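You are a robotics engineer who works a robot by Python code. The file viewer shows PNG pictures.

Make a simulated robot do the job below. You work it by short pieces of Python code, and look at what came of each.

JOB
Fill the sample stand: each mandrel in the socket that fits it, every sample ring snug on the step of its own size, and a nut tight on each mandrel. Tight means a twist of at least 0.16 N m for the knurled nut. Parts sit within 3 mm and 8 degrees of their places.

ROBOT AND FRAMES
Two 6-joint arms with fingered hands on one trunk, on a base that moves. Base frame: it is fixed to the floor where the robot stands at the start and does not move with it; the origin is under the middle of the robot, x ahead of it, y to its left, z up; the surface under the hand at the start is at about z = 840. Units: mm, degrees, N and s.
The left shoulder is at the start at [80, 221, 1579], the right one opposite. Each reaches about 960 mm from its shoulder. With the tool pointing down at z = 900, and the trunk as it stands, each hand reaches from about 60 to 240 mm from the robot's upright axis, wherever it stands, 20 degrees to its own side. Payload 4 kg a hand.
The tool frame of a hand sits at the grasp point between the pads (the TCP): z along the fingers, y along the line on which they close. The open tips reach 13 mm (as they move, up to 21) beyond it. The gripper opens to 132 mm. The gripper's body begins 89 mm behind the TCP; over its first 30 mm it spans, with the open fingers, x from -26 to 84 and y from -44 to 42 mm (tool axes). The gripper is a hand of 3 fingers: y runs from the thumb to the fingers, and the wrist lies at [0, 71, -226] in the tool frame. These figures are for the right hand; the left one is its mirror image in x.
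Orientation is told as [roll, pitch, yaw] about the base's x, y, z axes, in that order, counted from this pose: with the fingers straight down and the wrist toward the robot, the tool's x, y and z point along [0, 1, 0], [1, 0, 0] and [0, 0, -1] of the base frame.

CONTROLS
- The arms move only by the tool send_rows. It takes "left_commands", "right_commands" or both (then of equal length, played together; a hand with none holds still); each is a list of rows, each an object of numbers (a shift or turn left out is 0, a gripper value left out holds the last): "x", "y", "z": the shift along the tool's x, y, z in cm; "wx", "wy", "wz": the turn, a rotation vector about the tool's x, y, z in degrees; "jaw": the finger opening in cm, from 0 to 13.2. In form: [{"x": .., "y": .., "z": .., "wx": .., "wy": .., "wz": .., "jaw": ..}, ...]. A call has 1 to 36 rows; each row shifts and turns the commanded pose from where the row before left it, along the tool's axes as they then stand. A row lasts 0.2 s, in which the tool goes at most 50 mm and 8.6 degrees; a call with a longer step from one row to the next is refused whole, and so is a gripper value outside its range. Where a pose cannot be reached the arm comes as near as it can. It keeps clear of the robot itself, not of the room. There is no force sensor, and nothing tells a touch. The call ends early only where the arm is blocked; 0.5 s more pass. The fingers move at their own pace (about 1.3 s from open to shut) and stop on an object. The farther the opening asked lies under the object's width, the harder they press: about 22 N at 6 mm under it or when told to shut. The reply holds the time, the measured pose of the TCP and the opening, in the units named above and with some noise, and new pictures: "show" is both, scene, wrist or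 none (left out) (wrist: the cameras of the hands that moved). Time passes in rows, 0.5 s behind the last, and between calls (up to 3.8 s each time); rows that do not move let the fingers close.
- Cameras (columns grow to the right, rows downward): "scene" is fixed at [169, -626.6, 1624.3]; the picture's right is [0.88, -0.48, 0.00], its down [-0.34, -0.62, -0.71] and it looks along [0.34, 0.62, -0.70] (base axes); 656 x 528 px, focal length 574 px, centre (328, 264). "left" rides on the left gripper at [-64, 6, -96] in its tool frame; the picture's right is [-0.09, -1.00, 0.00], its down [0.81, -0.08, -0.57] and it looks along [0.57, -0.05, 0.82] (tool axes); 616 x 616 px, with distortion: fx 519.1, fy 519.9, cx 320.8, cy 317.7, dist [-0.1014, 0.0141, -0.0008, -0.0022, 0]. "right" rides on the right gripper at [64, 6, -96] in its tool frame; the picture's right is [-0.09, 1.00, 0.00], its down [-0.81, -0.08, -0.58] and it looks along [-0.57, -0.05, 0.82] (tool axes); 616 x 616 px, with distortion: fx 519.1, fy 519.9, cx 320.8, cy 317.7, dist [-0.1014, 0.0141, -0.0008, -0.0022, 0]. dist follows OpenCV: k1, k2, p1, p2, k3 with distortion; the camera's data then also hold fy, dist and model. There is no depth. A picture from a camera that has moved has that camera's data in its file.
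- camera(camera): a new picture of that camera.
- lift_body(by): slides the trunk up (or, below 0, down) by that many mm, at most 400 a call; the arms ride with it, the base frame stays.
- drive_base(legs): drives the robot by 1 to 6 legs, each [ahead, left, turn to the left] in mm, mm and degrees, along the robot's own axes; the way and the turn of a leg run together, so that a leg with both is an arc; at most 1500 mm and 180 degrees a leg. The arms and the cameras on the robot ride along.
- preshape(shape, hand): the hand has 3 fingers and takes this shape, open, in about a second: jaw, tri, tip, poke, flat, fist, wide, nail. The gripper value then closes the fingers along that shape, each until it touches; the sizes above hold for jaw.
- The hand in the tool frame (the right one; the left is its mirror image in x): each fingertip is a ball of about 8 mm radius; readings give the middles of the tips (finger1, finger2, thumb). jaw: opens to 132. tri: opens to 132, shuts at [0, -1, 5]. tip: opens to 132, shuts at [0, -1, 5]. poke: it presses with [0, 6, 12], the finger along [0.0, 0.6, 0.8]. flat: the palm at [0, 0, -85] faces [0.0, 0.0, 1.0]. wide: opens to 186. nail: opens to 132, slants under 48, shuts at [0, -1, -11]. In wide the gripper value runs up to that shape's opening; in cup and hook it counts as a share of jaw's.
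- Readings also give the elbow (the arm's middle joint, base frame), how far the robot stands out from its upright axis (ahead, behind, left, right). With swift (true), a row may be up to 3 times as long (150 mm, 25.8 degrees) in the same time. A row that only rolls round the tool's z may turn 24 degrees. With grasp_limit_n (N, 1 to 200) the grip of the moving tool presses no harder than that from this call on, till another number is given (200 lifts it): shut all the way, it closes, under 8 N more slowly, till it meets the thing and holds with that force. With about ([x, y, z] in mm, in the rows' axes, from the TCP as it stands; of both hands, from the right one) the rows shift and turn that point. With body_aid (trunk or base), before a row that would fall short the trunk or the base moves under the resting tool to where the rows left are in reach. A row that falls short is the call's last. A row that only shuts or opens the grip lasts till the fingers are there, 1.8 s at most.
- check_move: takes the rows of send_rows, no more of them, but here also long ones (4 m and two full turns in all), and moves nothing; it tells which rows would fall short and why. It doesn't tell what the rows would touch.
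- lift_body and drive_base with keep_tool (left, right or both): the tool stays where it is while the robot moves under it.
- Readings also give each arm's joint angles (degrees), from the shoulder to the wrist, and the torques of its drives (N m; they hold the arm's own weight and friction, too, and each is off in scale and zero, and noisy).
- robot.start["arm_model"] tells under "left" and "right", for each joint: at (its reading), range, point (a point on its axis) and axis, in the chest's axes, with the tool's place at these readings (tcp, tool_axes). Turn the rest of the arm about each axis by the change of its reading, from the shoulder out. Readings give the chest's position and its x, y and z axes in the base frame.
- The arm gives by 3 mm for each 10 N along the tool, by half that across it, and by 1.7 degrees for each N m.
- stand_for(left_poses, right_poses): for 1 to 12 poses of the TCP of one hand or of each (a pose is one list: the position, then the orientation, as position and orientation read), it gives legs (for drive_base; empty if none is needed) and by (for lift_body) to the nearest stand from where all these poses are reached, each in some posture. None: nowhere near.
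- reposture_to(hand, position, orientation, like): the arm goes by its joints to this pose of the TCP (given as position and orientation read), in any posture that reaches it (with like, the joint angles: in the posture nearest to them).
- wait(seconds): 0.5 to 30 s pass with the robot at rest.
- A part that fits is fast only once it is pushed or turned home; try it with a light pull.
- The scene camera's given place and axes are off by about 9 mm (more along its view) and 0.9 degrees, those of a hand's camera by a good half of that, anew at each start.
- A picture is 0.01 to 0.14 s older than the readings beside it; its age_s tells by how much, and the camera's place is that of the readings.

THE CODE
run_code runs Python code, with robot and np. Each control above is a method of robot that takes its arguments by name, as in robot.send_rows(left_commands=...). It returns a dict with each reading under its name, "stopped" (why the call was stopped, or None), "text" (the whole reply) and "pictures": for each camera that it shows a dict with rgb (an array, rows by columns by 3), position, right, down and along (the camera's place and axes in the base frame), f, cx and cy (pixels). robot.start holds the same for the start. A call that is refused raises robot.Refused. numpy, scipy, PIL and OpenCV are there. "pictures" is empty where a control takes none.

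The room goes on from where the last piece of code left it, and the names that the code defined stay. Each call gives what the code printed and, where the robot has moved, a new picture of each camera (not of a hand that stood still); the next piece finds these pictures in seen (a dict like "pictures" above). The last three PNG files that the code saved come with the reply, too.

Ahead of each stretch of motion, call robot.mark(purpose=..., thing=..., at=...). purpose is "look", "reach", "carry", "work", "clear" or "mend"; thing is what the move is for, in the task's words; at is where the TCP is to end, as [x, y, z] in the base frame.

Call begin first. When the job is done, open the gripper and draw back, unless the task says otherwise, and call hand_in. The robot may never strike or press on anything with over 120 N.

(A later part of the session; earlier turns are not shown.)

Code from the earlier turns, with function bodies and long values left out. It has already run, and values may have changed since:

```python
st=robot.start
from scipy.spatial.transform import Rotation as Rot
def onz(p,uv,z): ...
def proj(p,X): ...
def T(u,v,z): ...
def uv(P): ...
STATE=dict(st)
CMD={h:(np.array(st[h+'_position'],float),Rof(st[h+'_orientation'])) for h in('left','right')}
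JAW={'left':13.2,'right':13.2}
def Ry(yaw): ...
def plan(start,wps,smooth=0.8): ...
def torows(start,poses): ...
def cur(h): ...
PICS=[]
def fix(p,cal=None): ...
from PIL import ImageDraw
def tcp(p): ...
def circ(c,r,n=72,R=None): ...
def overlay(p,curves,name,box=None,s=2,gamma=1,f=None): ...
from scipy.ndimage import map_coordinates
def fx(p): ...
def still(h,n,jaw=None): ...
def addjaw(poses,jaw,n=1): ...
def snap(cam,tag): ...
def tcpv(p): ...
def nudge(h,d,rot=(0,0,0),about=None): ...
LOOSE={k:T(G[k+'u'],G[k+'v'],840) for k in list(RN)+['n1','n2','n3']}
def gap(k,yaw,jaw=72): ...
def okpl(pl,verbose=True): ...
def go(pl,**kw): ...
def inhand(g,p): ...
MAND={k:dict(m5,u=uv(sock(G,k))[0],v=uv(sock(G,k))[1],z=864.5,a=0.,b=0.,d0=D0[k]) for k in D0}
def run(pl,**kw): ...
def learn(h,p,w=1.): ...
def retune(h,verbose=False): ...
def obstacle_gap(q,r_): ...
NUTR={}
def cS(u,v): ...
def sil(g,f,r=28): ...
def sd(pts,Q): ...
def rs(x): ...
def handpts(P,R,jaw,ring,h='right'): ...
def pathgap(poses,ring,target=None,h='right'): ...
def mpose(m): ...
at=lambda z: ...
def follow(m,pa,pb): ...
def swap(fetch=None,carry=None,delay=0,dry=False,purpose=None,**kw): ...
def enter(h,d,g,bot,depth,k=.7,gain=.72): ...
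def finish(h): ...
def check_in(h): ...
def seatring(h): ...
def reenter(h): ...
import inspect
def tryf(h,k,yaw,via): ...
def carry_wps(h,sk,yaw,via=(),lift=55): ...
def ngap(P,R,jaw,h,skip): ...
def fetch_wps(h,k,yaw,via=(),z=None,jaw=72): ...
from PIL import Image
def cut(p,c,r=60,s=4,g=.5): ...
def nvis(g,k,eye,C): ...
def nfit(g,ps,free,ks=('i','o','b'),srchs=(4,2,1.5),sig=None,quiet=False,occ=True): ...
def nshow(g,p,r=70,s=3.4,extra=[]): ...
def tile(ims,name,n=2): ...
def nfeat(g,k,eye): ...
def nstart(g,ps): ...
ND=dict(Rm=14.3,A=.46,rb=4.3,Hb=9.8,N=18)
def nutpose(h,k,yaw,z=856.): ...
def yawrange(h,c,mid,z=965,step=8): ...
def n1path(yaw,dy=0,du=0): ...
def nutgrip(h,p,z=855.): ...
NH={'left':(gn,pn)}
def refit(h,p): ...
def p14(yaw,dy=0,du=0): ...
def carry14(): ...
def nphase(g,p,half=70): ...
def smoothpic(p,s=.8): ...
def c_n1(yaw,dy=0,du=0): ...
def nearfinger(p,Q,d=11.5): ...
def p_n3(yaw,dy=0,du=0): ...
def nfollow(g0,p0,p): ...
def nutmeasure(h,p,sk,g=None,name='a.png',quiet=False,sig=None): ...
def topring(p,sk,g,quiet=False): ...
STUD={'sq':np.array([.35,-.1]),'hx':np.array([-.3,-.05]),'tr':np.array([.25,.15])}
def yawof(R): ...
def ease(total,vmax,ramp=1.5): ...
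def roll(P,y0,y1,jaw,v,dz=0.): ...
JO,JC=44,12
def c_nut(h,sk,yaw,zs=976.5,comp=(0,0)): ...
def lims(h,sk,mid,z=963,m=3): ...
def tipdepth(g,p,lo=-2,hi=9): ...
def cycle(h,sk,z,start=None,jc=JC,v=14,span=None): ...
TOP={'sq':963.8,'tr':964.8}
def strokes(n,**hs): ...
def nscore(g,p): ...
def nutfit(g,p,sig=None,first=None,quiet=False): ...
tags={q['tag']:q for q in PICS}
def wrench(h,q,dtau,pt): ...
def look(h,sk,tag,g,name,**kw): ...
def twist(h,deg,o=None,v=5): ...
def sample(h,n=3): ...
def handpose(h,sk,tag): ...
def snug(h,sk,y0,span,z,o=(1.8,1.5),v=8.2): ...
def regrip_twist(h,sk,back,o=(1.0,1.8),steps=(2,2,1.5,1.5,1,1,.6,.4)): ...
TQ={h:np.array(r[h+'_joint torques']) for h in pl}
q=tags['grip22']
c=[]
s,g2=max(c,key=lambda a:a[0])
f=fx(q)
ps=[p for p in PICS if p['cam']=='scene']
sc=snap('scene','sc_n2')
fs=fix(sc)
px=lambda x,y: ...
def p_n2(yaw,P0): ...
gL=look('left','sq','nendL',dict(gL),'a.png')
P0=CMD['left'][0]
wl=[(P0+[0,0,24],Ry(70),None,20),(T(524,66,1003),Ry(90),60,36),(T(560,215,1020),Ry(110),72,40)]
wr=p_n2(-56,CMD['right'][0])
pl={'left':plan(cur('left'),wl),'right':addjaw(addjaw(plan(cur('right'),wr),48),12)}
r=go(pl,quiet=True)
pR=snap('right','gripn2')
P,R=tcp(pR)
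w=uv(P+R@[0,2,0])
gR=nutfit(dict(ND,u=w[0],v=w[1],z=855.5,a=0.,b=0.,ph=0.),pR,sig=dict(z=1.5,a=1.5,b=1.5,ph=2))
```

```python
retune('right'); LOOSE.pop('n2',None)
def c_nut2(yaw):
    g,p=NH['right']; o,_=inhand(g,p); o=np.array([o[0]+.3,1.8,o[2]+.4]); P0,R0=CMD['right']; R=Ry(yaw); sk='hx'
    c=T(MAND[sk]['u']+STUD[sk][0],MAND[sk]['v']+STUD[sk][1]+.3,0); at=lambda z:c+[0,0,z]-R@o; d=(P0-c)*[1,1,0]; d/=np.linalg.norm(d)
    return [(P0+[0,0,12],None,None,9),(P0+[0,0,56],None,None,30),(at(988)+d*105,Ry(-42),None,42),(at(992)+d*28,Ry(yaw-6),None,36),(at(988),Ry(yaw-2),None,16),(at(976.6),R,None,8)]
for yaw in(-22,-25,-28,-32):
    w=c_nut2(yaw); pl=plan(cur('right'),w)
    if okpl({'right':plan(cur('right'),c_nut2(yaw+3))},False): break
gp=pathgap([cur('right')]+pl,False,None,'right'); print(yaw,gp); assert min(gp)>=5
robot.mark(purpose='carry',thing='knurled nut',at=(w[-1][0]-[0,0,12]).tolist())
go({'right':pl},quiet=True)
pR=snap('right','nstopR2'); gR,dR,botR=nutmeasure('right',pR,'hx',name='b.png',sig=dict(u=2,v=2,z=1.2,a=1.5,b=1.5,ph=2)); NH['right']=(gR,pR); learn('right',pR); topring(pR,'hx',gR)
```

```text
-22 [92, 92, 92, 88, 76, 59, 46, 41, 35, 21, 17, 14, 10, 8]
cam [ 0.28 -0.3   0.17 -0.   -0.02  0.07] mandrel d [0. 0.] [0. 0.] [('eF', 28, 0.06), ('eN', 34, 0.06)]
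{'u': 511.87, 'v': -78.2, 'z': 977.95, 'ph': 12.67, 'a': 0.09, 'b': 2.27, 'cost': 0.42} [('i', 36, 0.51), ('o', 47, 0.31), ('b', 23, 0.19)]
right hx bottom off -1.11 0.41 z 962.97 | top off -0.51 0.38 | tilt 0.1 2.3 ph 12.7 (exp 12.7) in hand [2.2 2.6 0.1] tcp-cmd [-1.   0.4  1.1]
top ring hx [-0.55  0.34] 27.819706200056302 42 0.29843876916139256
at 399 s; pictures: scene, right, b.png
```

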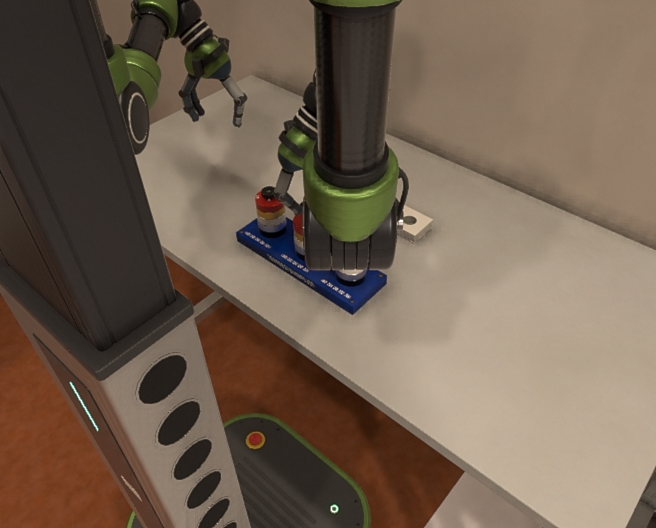

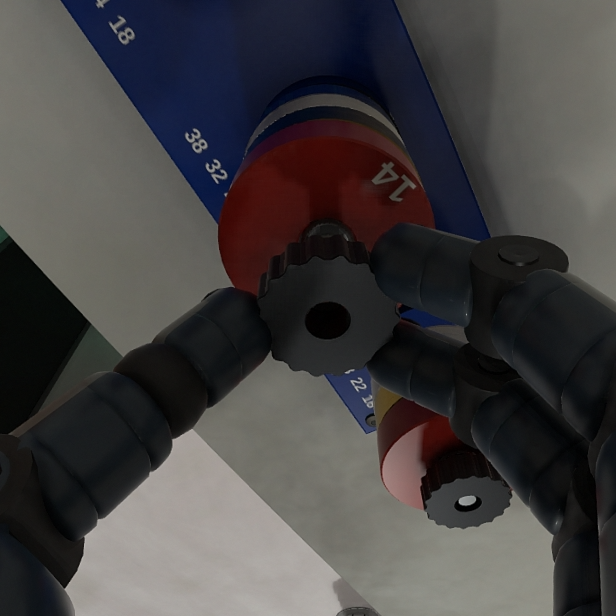

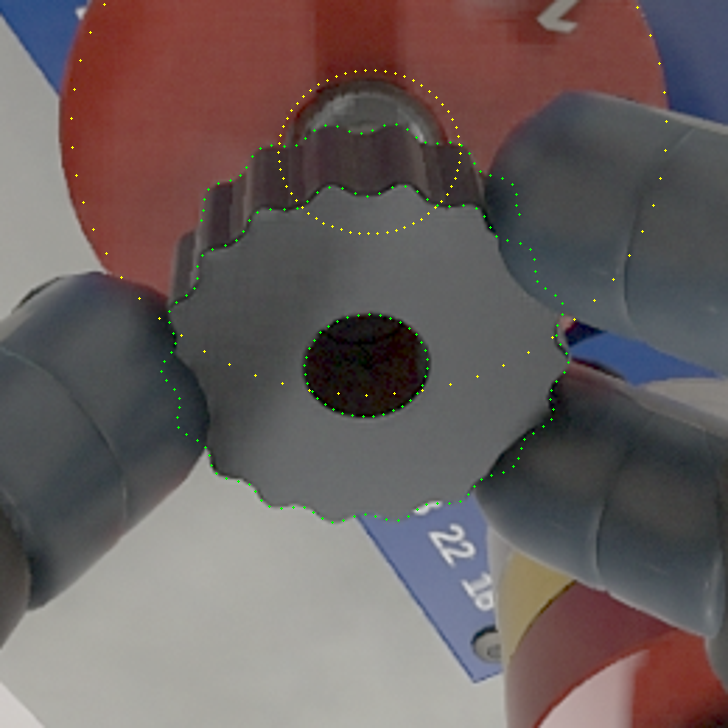

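```python
h='right'; j=JAW[h]*10
P1,R1=nudge(h,(.4,-.2,-1.5),(0,-1.6,0),botR)
go({h:[(P1-[0,0,z],R1,j) for z in(0,1.4,2.8,4.2,5.6,7)]},quiet=True)
pR=snap(h,'nonR2'); gR,dR,botR=nutmeasure(h,pR,'hx',name='b.png',sig=dict(u=2,v=2,z=1.2,a=1.5,b=1.5,ph=2)); NH[h]=(gR,pR); learn(h,pR,.4); topring(pR,'hx',gR)
```

```text
cam [-0.13 -0.13  0.31 -0.04 -0.05  0.11] mandrel d [0. 0.] [0. 0.] [('eF', 27, 0.07), ('eN', 39, 0.06)]
{'u': 511.6, 'v': -78.74, 'z': 969.22, 'ph': 12.36, 'a': 0.77, 'b': 0.32, 'cost': 0.47} [('i', 36, 0.48), ('o', 47, 0.43), ('b', 26, 0.34)]
right hx bottom off -0.87 0.05 z 954.22 | top off -0.78 -0.15 | tilt 0.8 0.3 ph 12.4 (exp 12.6) in hand [ 2.3  2.6 -0. ] tcp-cmd [-1.3 -0.   0.7]
top ring hx [-0.43  0.1 ] 27.788096998396195 40 0.355666808378567
at 401 s; pictures: scene, right, b.png
```

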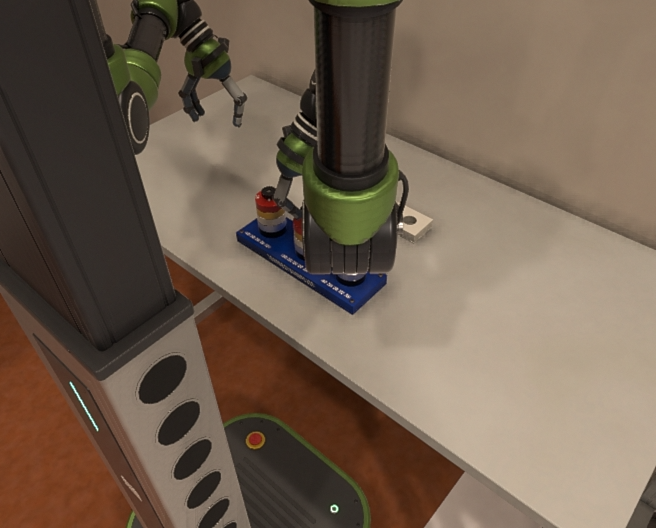

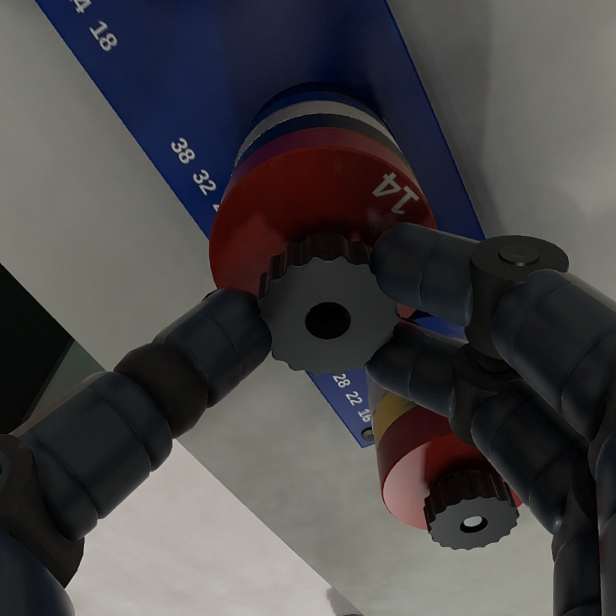

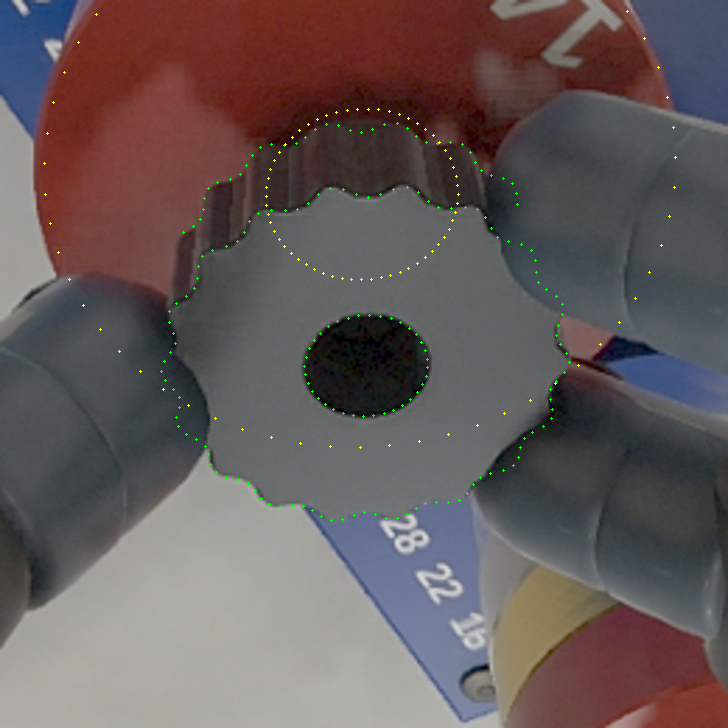

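```python
P,R=CMD[h]; o=inhand(gR,pR)[0]; sh=T(.4,0,0)
Rr=[(P+sh*z/5.4-[0,0,z],R,j) for z in(1.8,3.6,4.9,5.4)]; P=Rr[-1][0]; c=P+R@o; SP=yawof(R)+117
for a in ease(-SP,8.2):
    D=Rot.from_rotvec([0,0,a],degrees=True).as_matrix(); Rr.append((c+D@(P-c)+[0,0,.5*min(1,-a/20)+a/360*1.25],D@R,j))
robot.mark(purpose='work',thing='knurled nut',at=Rr[-1][0].tolist())
r=go({h:Rr},quiet=True); print(SP,r['right_joint angles'])
gR=look(h,'hx','nt_hx1',dict(gR,z=964.8,ph=(gR['ph']-SP)%20,a=0.,b=0.),'b.png')
```

```text
94.99223849436343 [-49.5, -13.4, 0.0, 107.5, 8.9, -56.5, 164.5]
Traceback (most recent call last):
  File "code151", line 11, in look
    p=snap(h,tag); g,d,bot=nutmeasure(h,p,sk,g=g,name=name,quiet=True,sig=dict(u=2,v=2,z=1.2,a=1.2,b=1.2,ph=2)); NH[h]=(g,p); TOP[sk]=g['z']; s=STATE
                           ~~~~~~~~~~^^^^^^^^^^^^^^^^^^^^^^^^^^^^^^^^^^^^^^^^^^^^^^^^^^^^^^^^^^^^^^^^^^^^^^^^^^
  File "code131", line 7, in nutmeasure
    locate(p,sk,dict(g,Rocc=17,size=0),above=6,tipk=False,quiet=quiet)
    ~~~~~~^^^^^^^^^^^^^^^^^^^^^^^^^^^^^^^^^^^^^^^^^^^^^^^^^^^^^^^^^^^^
  File "code62", line 16, in locate
    C,Cd=feat(G,k);
         ~~~~^^^^^
  File "code19", line 42, in feat
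    if k=='eF': return seg(SP(g,a,-b),SP(g,a,b),40,.03)
                           ~~^^^^^^^^
TypeError: 'numpy.float64' object is not callable
at 405 s; pictures: scene, right
```

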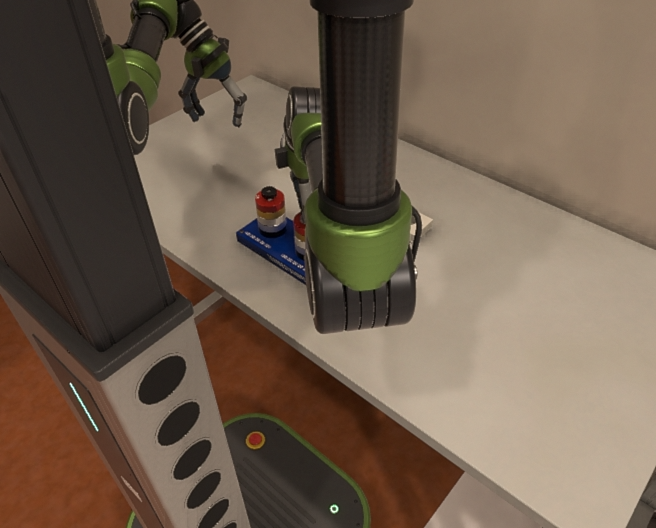

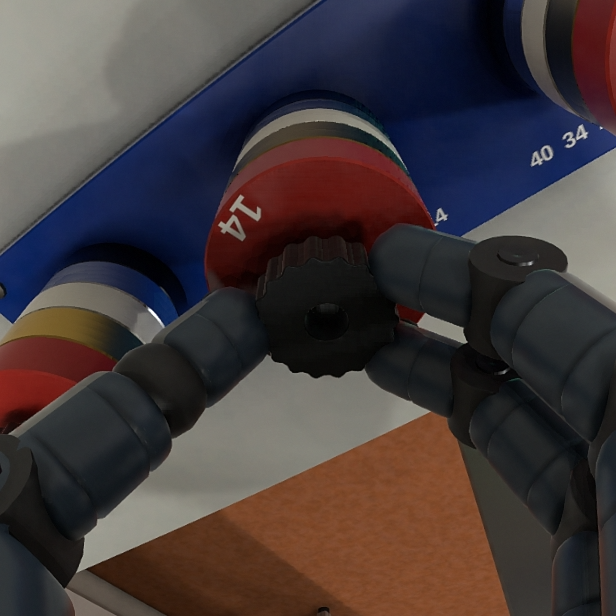

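```python
import linecache, ast
span1=float(SP); found=[]
for n in range(1,200):
    L_=linecache.getlines('code%d'%n)
    if L_ and 'def SP(' in ''.join(L_):
        s=''.join(L_); found+=[(n,ast.get_source_segment(s,x)) for x in ast.parse(s).body if isinstance(x,ast.FunctionDef) and x.name=='SP']
print(found); exec(found[-1][1])
gR=look(h,'hx','nt_hx1',dict(gR,z=964.8,ph=(gR['ph']-span1)%20,a=0.,b=0.),'b.png')
```

```text
[(19, "def SP(g,a,b,z=None): return T(g['su'],g['sv'],g['sz'] if z is None else z)+Rz(PSI+g['sa'])@np.array([a,b,0])")]
right hx bottom off 1.13 -0.01 z 949.66 | top off 1.11 0.12 | tilt -0.5 -0.1 ph 18.1 (exp 17.4) in hand [ 2.2  2.2 -0.3] tcp-cmd [ 0.1 -0.1  1.1]
   score 70 tip depth (8.2, 4.4) hand yaw -117.44 cmd -117.00 24.1 [[11.6, 19.4, 4.7], [-11.4, 17.0, 3.7], [-0.6, -17.9, 2.5]] [1.25, 3.29, -0.86, 3.91, -0.41, 0.42, -0.26]
at 405 s; pictures: b.png
```

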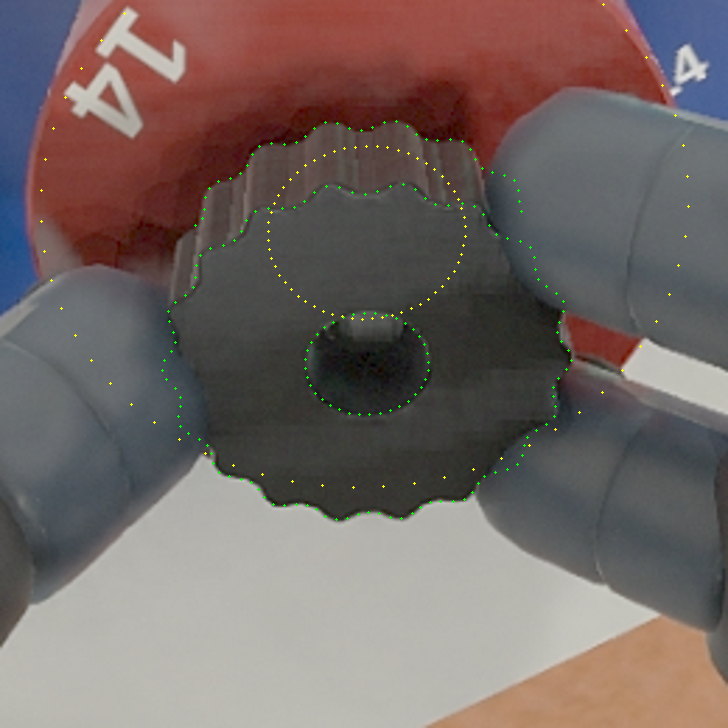

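```python
def go_about(h,poses,a):
    global torows
    assert len(poses)<=36 and okpl({h:poses}); old=torows; a=np.array(a,float)
    torows=lambda s,ps: old((s[0]+s[1]@a,s[1]),[(P+R@a,R,j) for P,R,j in ps])
    try: r=run({h:poses},quiet=True,about=a.tolist())
    finally: torows=old
    odd=[k for k in r if k not in st and 'allow a turn' not in k]
    if r['stopped']: raise RuntimeError(r['text'])
    if odd: print('NOTE',[(k,r[k]) for k in odd])
    return r
OA=np.array([.4,2.2,0]); CX=T(MAND['hx']['u']-.1,MAND['hx']['v']+.1,0); Y0,Y1=-20,-120; TURN=[span1]
def cyc(start,z,span=None):
    P,R,_=start; y=yawof(R); at=lambda yy,j:(CX+[0,0,z]-Ry(yy)@OA,Ry(yy),j); y1=Y0-span if span else Y1
    return [(P,R,JO),at(y+6,JO)]+[at(y+6+a,JO) for a in ease(Y0-y-6,22)]+[at(Y0,JC)]+[at(Y0+a,JC) for a in ease(y1-Y0,14)]
def spin(n,span=None):
    pl=[]
    for i in range(n): pl+=cyc(pl[-1] if pl else cur('right'),max(959.0,TOP['hx']-.33*i-.15-.9),span)
    robot.mark(purpose='work',thing='knurled nut',at=pl[-1][0].tolist()); r=go_about('right',pl,OA)
    g=NH['right'][0]; s=span or Y0-Y1; TURN.extend([s]*n); print('t',r['t'],'strokes',len(TURN),'deg',round(sum(TURN)))
    return look('right','hx','nt_hx%d'%len(TURN),dict(g,u=MAND['hx']['u'],v=MAND['hx']['v'],z=g['z']-s*n/300,ph=(g['ph']-n*s)%20,a=0.,b=0.),'b.png')
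gR=spin(2)
```

```text
t 416.8 strokes 3 deg 295
right hx bottom off 0.29 -0.02 z 948.97 | top off 0.14 -0.03 | tilt 0.0 -0.6 ph 3.9 (exp 18.1) in hand [ 1.   2.2 -0.6] tcp-cmd [-0.3  0.2  0.1]
   score 69 tip depth (7.0, 5.6) hand yaw -119.83 cmd -120.00 22.7 [[11.9, 19.5, 5.1], [-11.9, 17.3, 4.1], [-0.2, -18.9, 3.2]] [0.3, 4.55, -0.49, 5.59, -0.12, 0.55, -0.07]
at 417 s; pictures: scene, b.png
```

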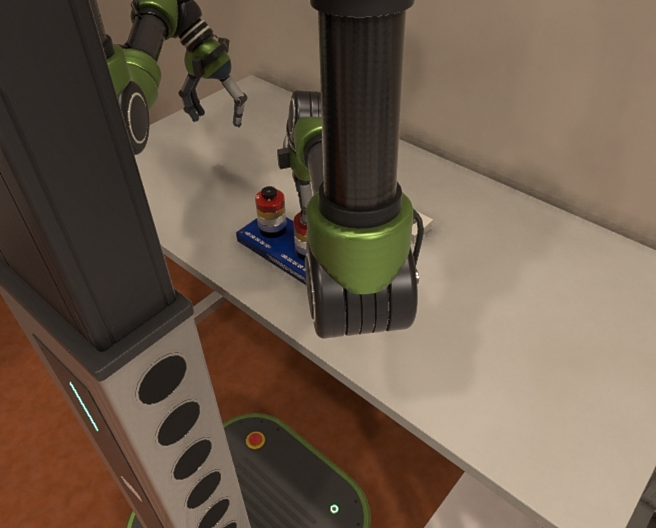

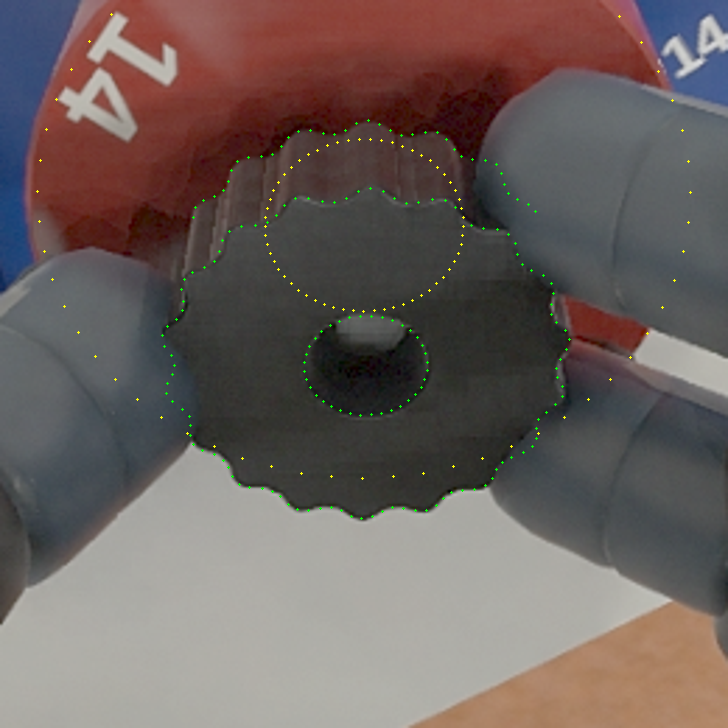

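```python
for k in range(5):
    z0=TOP['hx']; gR=spin(2)
    assert -1.5<TOP['hx']-z0<.2 and gR['score']>40 and np.hypot(gR['u']-MAND['hx']['u'],gR['v']-MAND['hx']['v'])<3 and TOP['hx']>960.2
```

```text
t 428.2 strokes 5 deg 495
right hx bottom off 1.01 -0.57 z 948.35 | top off 0.98 -0.65 | tilt 0.3 -0.1 ph 5.9 (exp 3.9) in hand [ 1.9  2.7 -1.5] tcp-cmd [ 0.1  0.4 -0.7]
   score 69 tip depth (4.85, 7.3) hand yaw -120.26 cmd -120.00 24.5 [[11.9, 19.5, 5.1], [-12.6, 17.2, 4.1], [0.0, -18.0, 3.2]] [0.64, 6.45, -0.66, 5.94, -0.59, 0.91, -0.29]
t 439.6 strokes 7 deg 695
right hx bottom off 1.09 -0.60 z 947.87 | top off 1.01 -0.64 | tilt 0.1 -0.3 ph 12.8 (exp 5.9) in hand [ 2.   2.7 -0.5] tcp-cmd [-0.1  0.5  0.4]
   score 72 tip depth (4.05, 15.0) hand yaw -119.96 cmd -120.00 24.1 [[11.9, 19.5, 5.1], [-12.6, 17.2, 4.1], [0.0, -18.0, 3.2]] [0.4, 4.83, -0.67, 6.23, -0.49, 0.66, -0.29]
t 451.1 strokes 9 deg 895
right hx bottom off 1.06 -0.79 z 947.27 | top off 1.02 -0.84 | tilt 0.2 -0.1 ph 13.3 (exp 12.8) in hand [ 2.1  2.7 -1. ] tcp-cmd [-0.1  0.3 -0.2]
   score 75 tip depth (3.35, 22.7) hand yaw -120.08 cmd -120.00 23.5 [[11.9, 19.4, 5.6], [-11.4, 18.4, 4.0], [0.0, -18.0, 3.2]] [0.29, 4.74, -0.34, 6.48, -0.31, 0.56, -0.15]
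t 462.7 strokes 11 deg 1095
right hx bottom off 1.83 -1.70 z 946.68 | top off 1.95 -1.83 | tilt 0.5 0.5 ph 15.8 (exp 13.3) in hand [ 3.2  2.7 -0.8] tcp-cmd [-0.2 -0.1 -0. ]
   score 73 tip depth (2.7, 22.0) hand yaw -120.09 cmd -120.00 22.6 [[11.9, 19.4, 5.6], [-11.8, 16.8, 3.6], [0.0, -18.0, 3.2]] [1.35, 5.2, -0.37, 6.27, -0.44, 0.69, -0.31]
t 474.3 strokes 13 deg 1295
right hx bottom off 0.75 -0.73 z 945.91 | top off 0.61 -0.67 | tilt -0.2 -0.5 ph 18.5 (exp 15.8) in hand [1.3 2.9 0.4] tcp-cmd [0.3 0.3 1. ]
   score 67 tip depth (2.0, 22.3) hand yaw -120.09 cmd -120.00 22.5 [[11.7, 18.2, 4.9], [-12.4, 17.9, 4.8], [0.0, -18.0, 3.2]] [0.83, 3.21, -0.57, 5.13, -0.45, 0.37, -0.29]
at 474 s; pictures: scene, b.png
```

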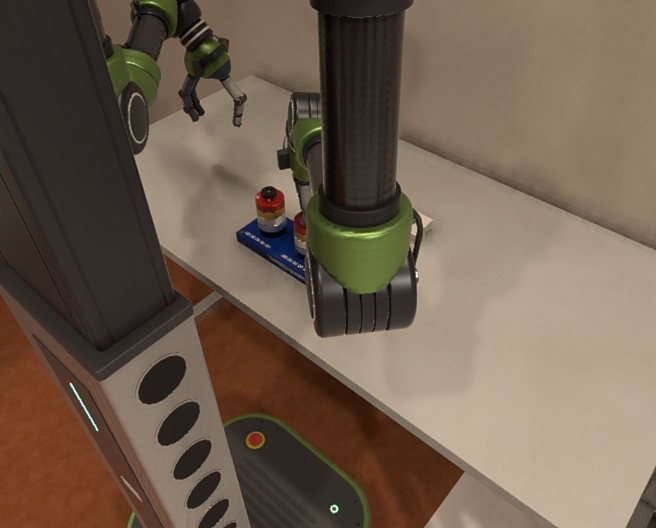

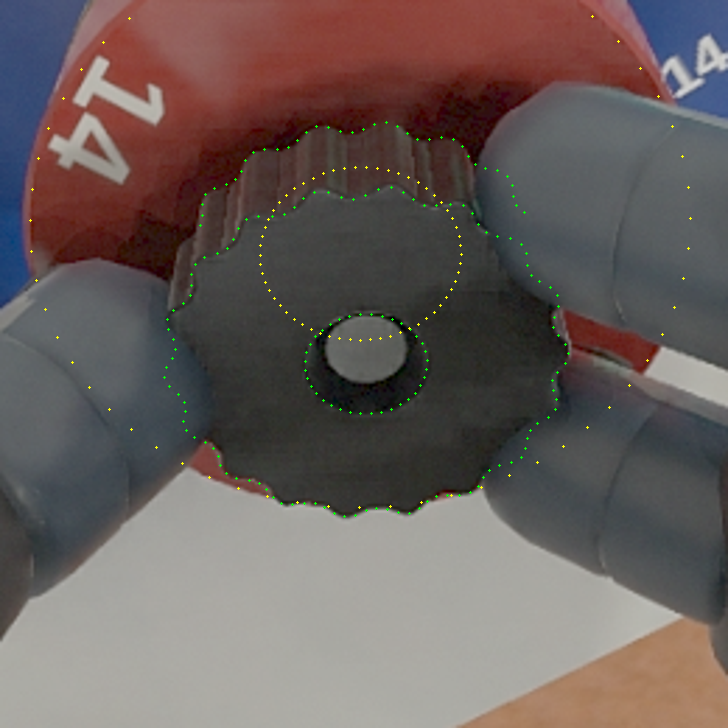

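```python
CX=CX+T(0,.2,0); OA=np.array([.6,2.5,0])
gR=spin(1); d1=tipdepth(*NH['right'])[0]; assert d1>1.55
gR=spin(1,span=50)
```

```text
t 480.4 strokes 14 deg 1395
right hx bottom off 0.72 0.32 z 945.31 | top off 0.56 0.33 | tilt -0.1 -0.6 ph 3.2 (exp 18.5) in hand [1.2 2.3 0.7] tcp-cmd [0.1 0.1 1.1]
   score 65 tip depth (1.65, 22.9) hand yaw -120.02 cmd -120.00 23.5 [[11.7, 18.2, 4.9], [-11.3, 17.6, 4.0], [-0.6, -18.9, 3.3]] [0.43, 4.96, -0.49, 5.98, -0.24, 0.77, -0.16]
t 485.7 strokes 15 deg 1445
right hx bottom off 0.60 -0.35 z 944.86 | top off 0.47 -0.38 | tilt 0.1 -0.5 ph 14.7 (exp 13.2) in hand [ 1.9  3.  -1.4] tcp-cmd [-0.8 -0.7 -0.9]
   score 68 tip depth (1.5, 24.8) hand yaw -69.98 cmd -70.00 23.4 [[11.2, 20.5, 5.3], [-12.3, 17.5, 5.4], [-0.1, -18.6, 2.9]] [0.67, 8.34, -0.6, 5.38, 0.13, 0.49, -0.1]
at 486 s; pictures: scene, right, b.png
```

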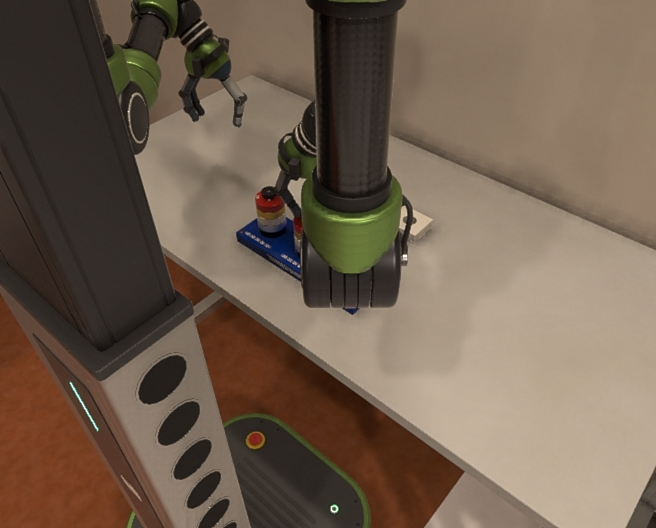

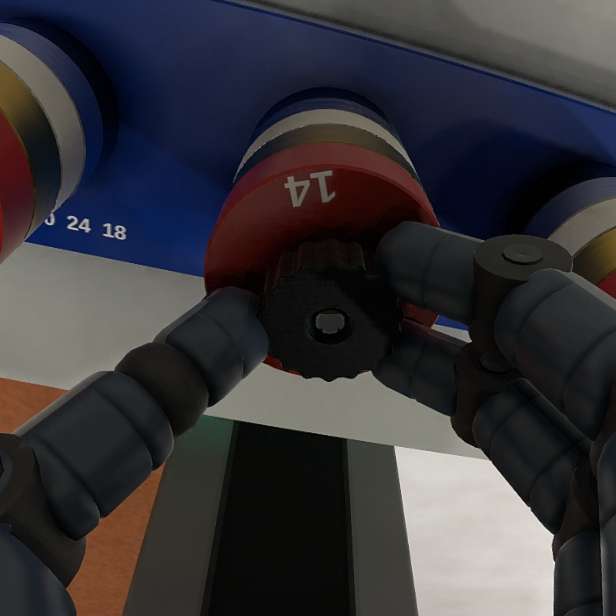

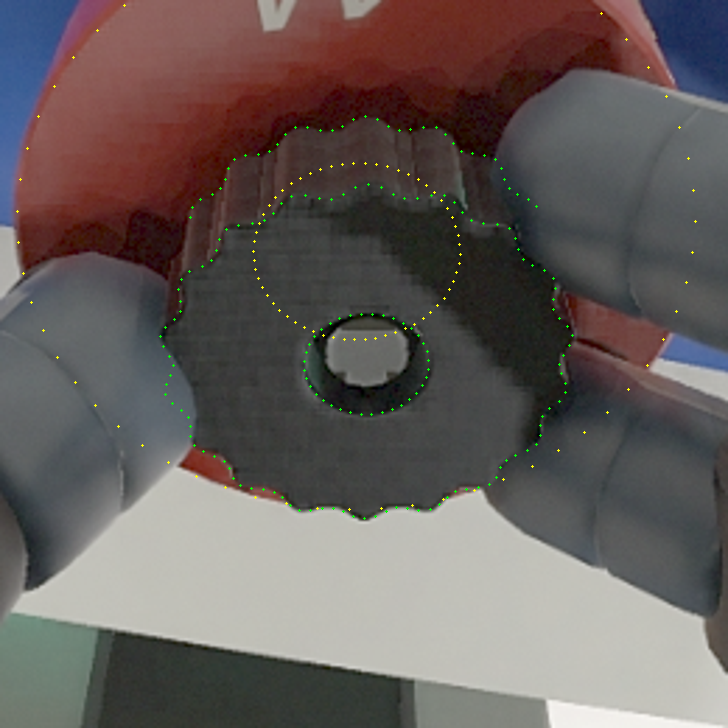

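```python
def creep(steps=(3,3,2.5,2,1.3,.8,.4)):
    P,R,j=cur('right'); y=yawof(R); c=P+R@OA; pl=[(c-Ry(y-a)@OA,Ry(y-a),j) for a in np.cumsum(steps)]
    robot.mark(purpose='work',thing='knurled nut',at=pl[-1][0].tolist()); r=go({'right':pl},quiet=True); g0=NH['right'][0]
    g=look('right','hx','ncreep',dict(g0),'b.png'); turned=(g0['ph']-g['ph']+3)%20-3; print('  nut turned %.1f of %.1f'%(turned,sum(steps))); return g,turned,np.array(r['right_joint torques'])
for k in range(3):
    gR,turned,TQ['right']=creep()
    if turned<10 or abs(inhand(*NH['right'])[0][0])>3.5: break
```

```text
right hx bottom off 0.63 -0.39 z 945.19 | top off 0.36 -0.52 | tilt 0.5 -1.0 ph 9.1 (exp 14.7) in hand [ 1.1  2.7 -1.5] tcp-cmd [-0.1 -0.7 -0.6]
   score 79 tip depth (1.55, 23.8) hand yaw -82.59 cmd -83.00 22.5 [[12.0, 19.5, 4.3], [-12.3, 17.5, 5.4], [-0.1, -18.6, 2.9]] [0.12, 4.79, -0.77, 5.6, 0.29, 0.05, 0.14]
  nut turned 5.6 of 13.0
at 487 s; pictures: scene, right, b.png
```

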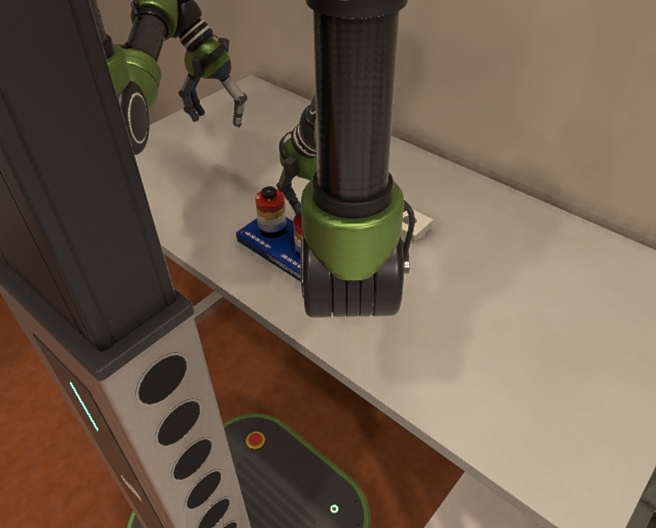

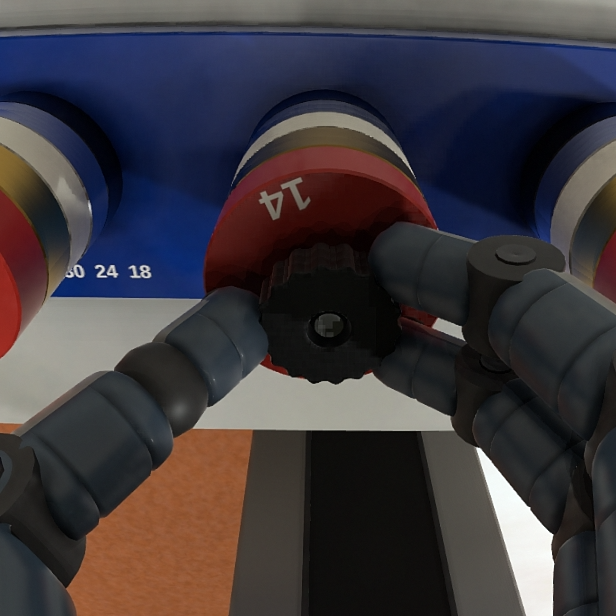

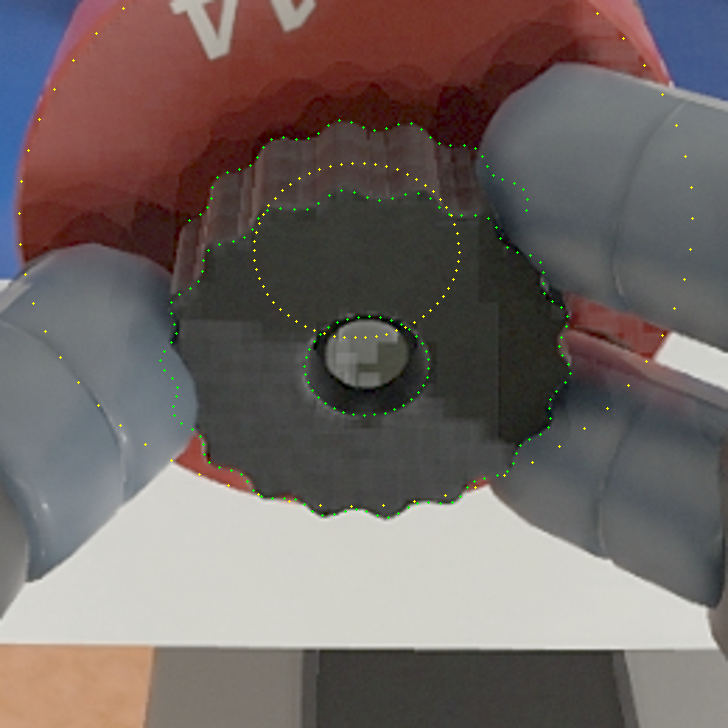

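```python
gR,turned,TQ['right']=creep((2,2,1.5,1.3,1,.7,.4)); yl=yawof(tcpv(NH['right'][1])[1])
if turned<2.5:
    robot.mark(purpose='clear',thing='knurled nut',at=T(560,-330,1020).tolist())
    r=go({'right':still('right',1,48)},quiet=True); assert r['right_gripper_width']>42
    print('twist was',wrench('right',STATE['right_joint angles'],TQ['right']-np.array(r['right_joint torques']),mpose(gR)[0]-[0,0,5]))
    gR=look('right','hx','nendH',dict(gR),'a.png'); print('give',yl-yawof(tcpv(NH['right'][1])[1]))
```

```text
right hx bottom off 0.24 -0.33 z 945.07 | top off -0.05 -0.40 | tilt 0.2 -1.1 ph 3.7 (exp 9.1) in hand [ 0.7  2.5 -1.4] tcp-cmd [-0.  -0.7 -0.6]
   score 76 tip depth (1.45, 16.3) hand yaw -91.54 cmd -91.90 22.7 [[12.2, 18.3, 4.7], [-12.3, 17.5, 5.4], [-0.1, -18.6, 2.9]] [-0.26, 4.28, -0.66, 5.47, 0.41, -0.06, 0.27]
  nut turned 5.4 of 8.9
at 489 s; pictures: scene, right, b.png
```

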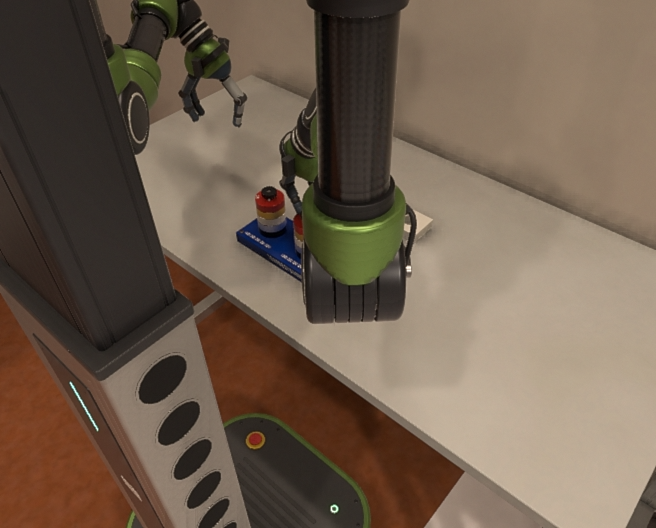

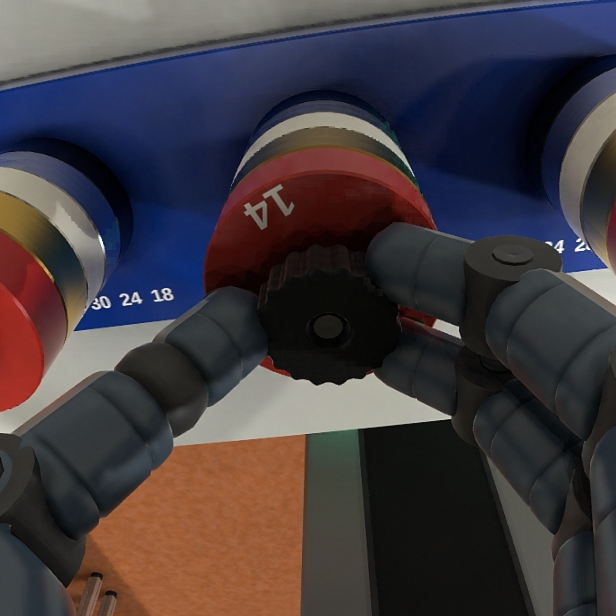

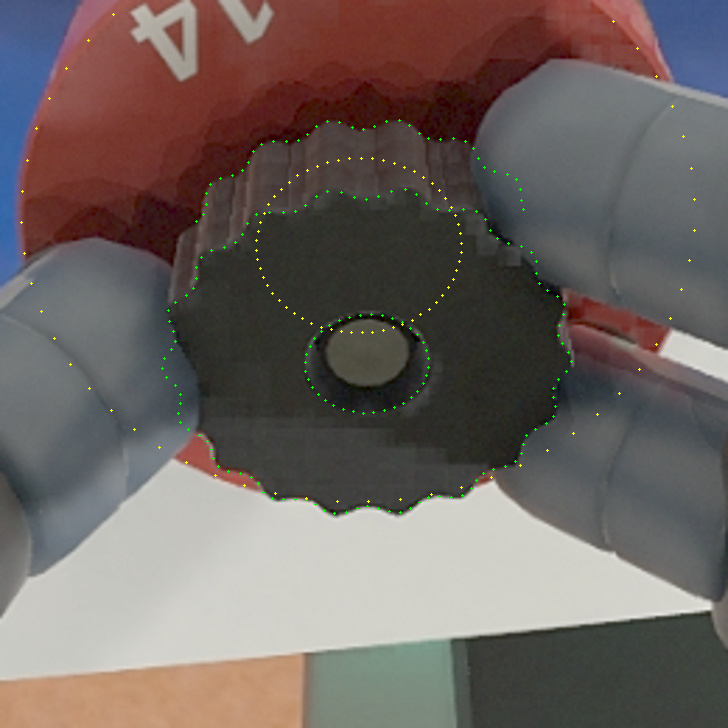

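```python
for k in range(2):
    gR,turned,TQ['right']=creep((2,2,2,1.5,1.2,.8,.5)); yl=yawof(tcpv(NH['right'][1])[1])
    if turned<3 or abs(inhand(*NH['right'])[0][0])>3: break
if turned<3:
    robot.mark(purpose='clear',thing='knurled nut',at=T(560,-330,1020).tolist())
    r=go({'right':still('right',1,48)},quiet=True); assert r['right_gripper_width']>42
    print('twist was',wrench('right',STATE['right_joint angles'],TQ['right']-np.array(r['right_joint torques']),mpose(gR)[0]-[0,0,5]))
    gR=look('right','hx','nendH',dict(gR),'a.png'); print('give',yl-yawof(tcpv(NH['right'][1])[1]))
```

```text
right hx bottom off 0.26 -1.39 z 945.15 | top off -0.12 -1.35 | tilt -0.2 -1.5 ph 18.0 (exp 3.7) in hand [ 0.1  2.3 -1.3] tcp-cmd [ 0.4 -1.9 -0.4]
   score 72 tip depth (1.5, 17.3) hand yaw -101.58 cmd -101.90 22.1 [[12.2, 18.3, 4.7], [-12.3, 17.5, 5.4], [-0.1, -18.6, 2.9]] [-0.53, 4.11, -0.29, 5.7, 0.65, -0.05, 0.34]
  nut turned 5.8 of 10.0
right hx bottom off 0.25 -0.99 z 945.19 | top off -0.14 -1.00 | tilt 0.1 -1.5 ph 10.4 (exp 18.0) in hand [-0.   2.3 -1.2] tcp-cmd [ 0.4 -1.7 -0.3]
   score 66 tip depth (1.5, 19.6) hand yaw -111.39 cmd -111.90 22.1 [[11.6, 17.3, 5.4], [-12.3, 17.5, 5.4], [-0.1, -18.6, 2.9]] [-0.28, 3.48, -0.66, 5.74, 0.55, 0.06, 0.38]
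  nut turned 7.6 of 10.0
at 493 s; pictures: scene, right, b.png
```

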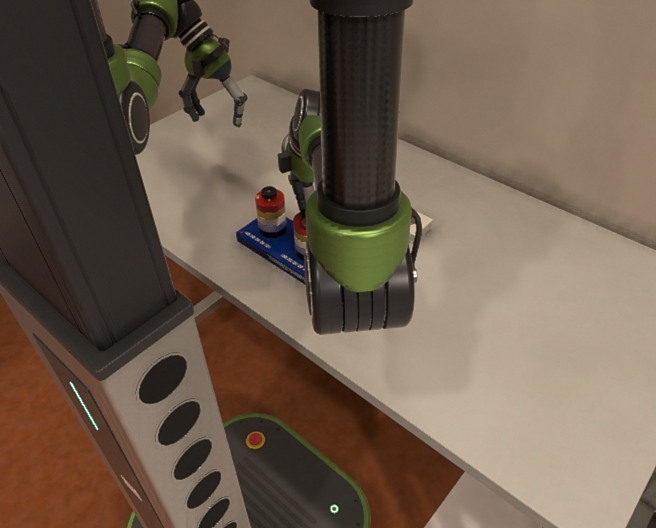

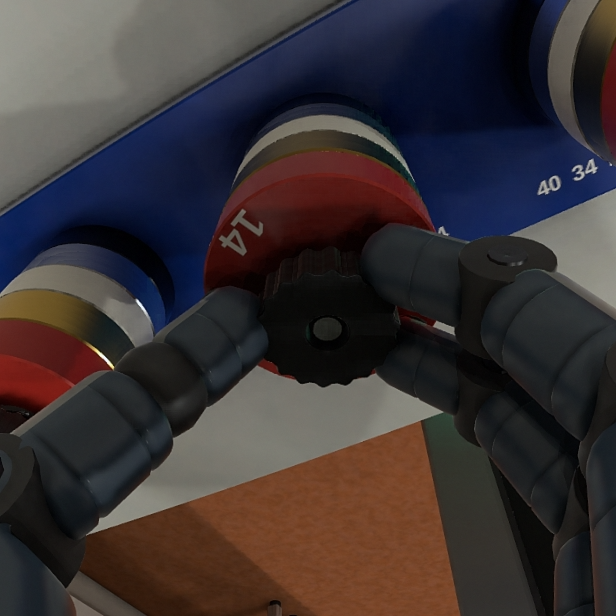

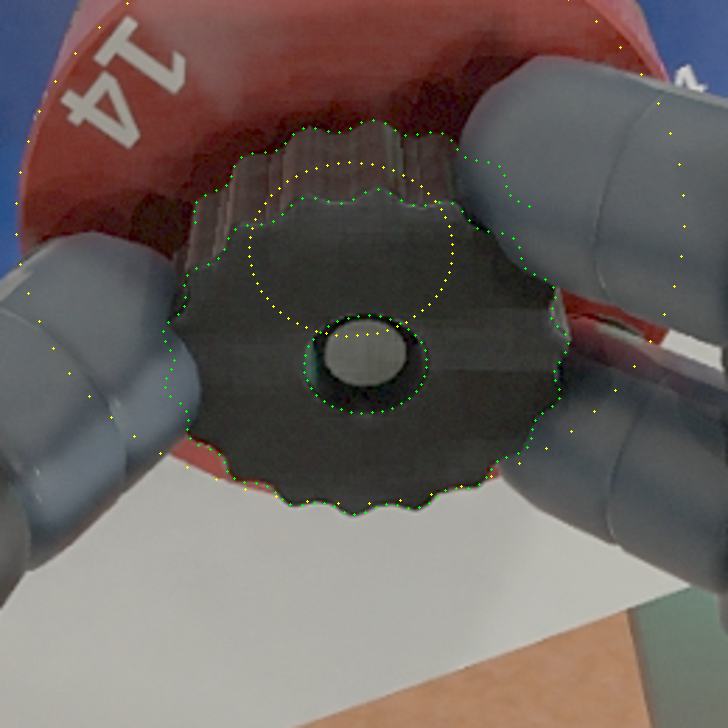

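```python
def label_angle(p,sk,c):
    f=fx(p); t=np.radians(np.arange(0,360,.5)); rr=np.arange(18,26.5,.5)
    X=np.array([[T(c[0],c[1],944.4)+T(r_*np.cos(a),r_*np.sin(a),0) for a in t] for r_ in rr]).reshape(-1,3); w=proj(f,X)
    img=p['rgb'].astype(float); I=np.stack([map_coordinates(img[...,k],[w[:,1],w[:,0]],order=1) for k in range(3)],-1).reshape(len(rr),len(t),3)
    return I
ps=[q for q in PICS if q['tag'] in('nt_hx13','nt_hx14','nt_hx15','ncreep')]
rows=[]
for q in ps:
    x=topring(q,'hx',NH['right'][0],quiet=True); I=label_angle(q,'hx',x); I=np.roll(I,200,1)[:,:420]; rows.append(I)
    wht=np.clip(I[...,1]-.75*I[...,0],0,None)*(I[...,1]>70); print(q['tag'],round(yawof(tcpv(q)[1])),'ring centre',(x[:2]-[MAND['hx']['u'],MAND['hx']['v']]).round(1))
im=Image.fromarray((255*(np.vstack(rows)/255)**.7).astype('uint8')).resize((420*3,len(rows)*17*5),Image.BICUBIC); d=ImageDraw.Draw(im)
for a in range(0,211,10): d.line([(a*6,0),(a*6,6)],fill=(255,255,0)); d.text((a*6+1,6),str(a-100),fill=(255,255,0))
im.save('a.png')
```

```text
nt_hx13 -120 ring centre [ 0.3 -0.4]
nt_hx14 -120 ring centre [0.1 0.1]
nt_hx15 -70 ring centre [ 0.3 -0.2]
ncreep -83 ring centre [ 0.8 -0.3]
ncreep -92 ring centre [-0.4 -0.5]
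ncreep -102 ring centre [-0.2 -1.2]
ncreep -111 ring centre [-0.1 -0.7]
at 493 s; pictures: a.png
```

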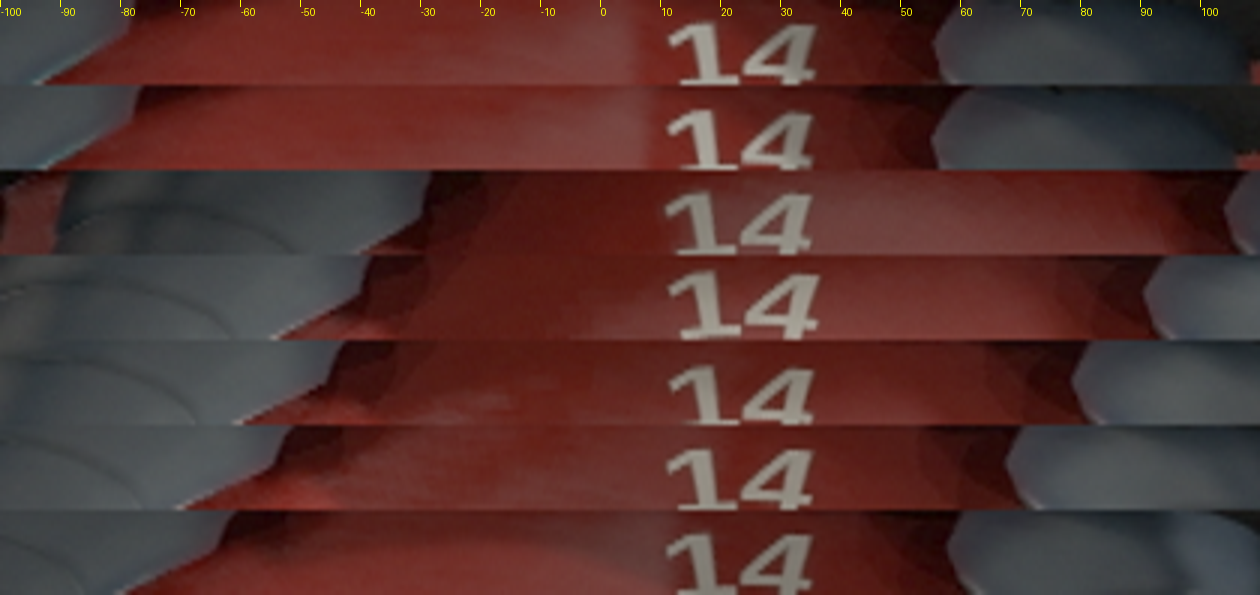

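```python
gR,turned,TQ['right']=creep((2,1.8,1.5,1.2,.9,.5)); yl=yawof(tcpv(NH['right'][1])[1])
robot.mark(purpose='clear',thing='knurled nut',at=T(560,-330,1020).tolist())
r=go({'right':still('right',1,48)},quiet=True); assert r['right_gripper_width']>42
print('twist was',wrench('right',STATE['right_joint angles'],TQ['right']-np.array(r['right_joint torques']),mpose(gR)[0]-[0,0,5]))
gR=look('right','hx','nendH',dict(gR),'a.png'); print('give',yl-yawof(tcpv(NH['right'][1])[1]))
```

```text
right hx bottom off 0.25 0.03 z 945.15 | top off -0.03 0.06 | tilt -0.1 -1.1 ph 8.2 (exp 10.4) in hand [-0.7  2.3 -1. ] tcp-cmd [ 1.1 -1.1 -0.1]
   score 68 tip depth (1.45, 25.4) hand yaw -118.93 cmd -119.80 22.6 [[12.3, 17.6, 4.2], [-11.8, 19.1, 4.8], [-0.7, -19.3, 3.2]] [-0.67, 4.91, -0.14, 6.53, 0.35, 0.29, 0.43]
  nut turned 2.2 of 7.9
twist was (array([-5.16,  1.49,  5.51]), array([-0.67, -0.55, -0.69]), np.float64(0.19583469118586144))
right hx bottom off 0.34 0.38 z 945.01 | top off 0.23 0.49 | tilt -0.4 -0.4 ph 8.9 (exp 8.2) in hand [-0.4  1.6 -0. ] tcp-cmd [ 0.7 -1.1  0.7]
   score 104 tip depth (1.35, 23.9) hand yaw -119.89 cmd -119.80 47.7 [[12.2, 31.7, 4.6], [-12.6, 31.7, 6.2], [0.3, -33.2, 4.2]] [0.41, 4.47, -0.67, 4.95, 0.03, 0.51, -0.06]
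give 0.9531951203229312
at 495 s; pictures: scene, right, b.png, a.png
```

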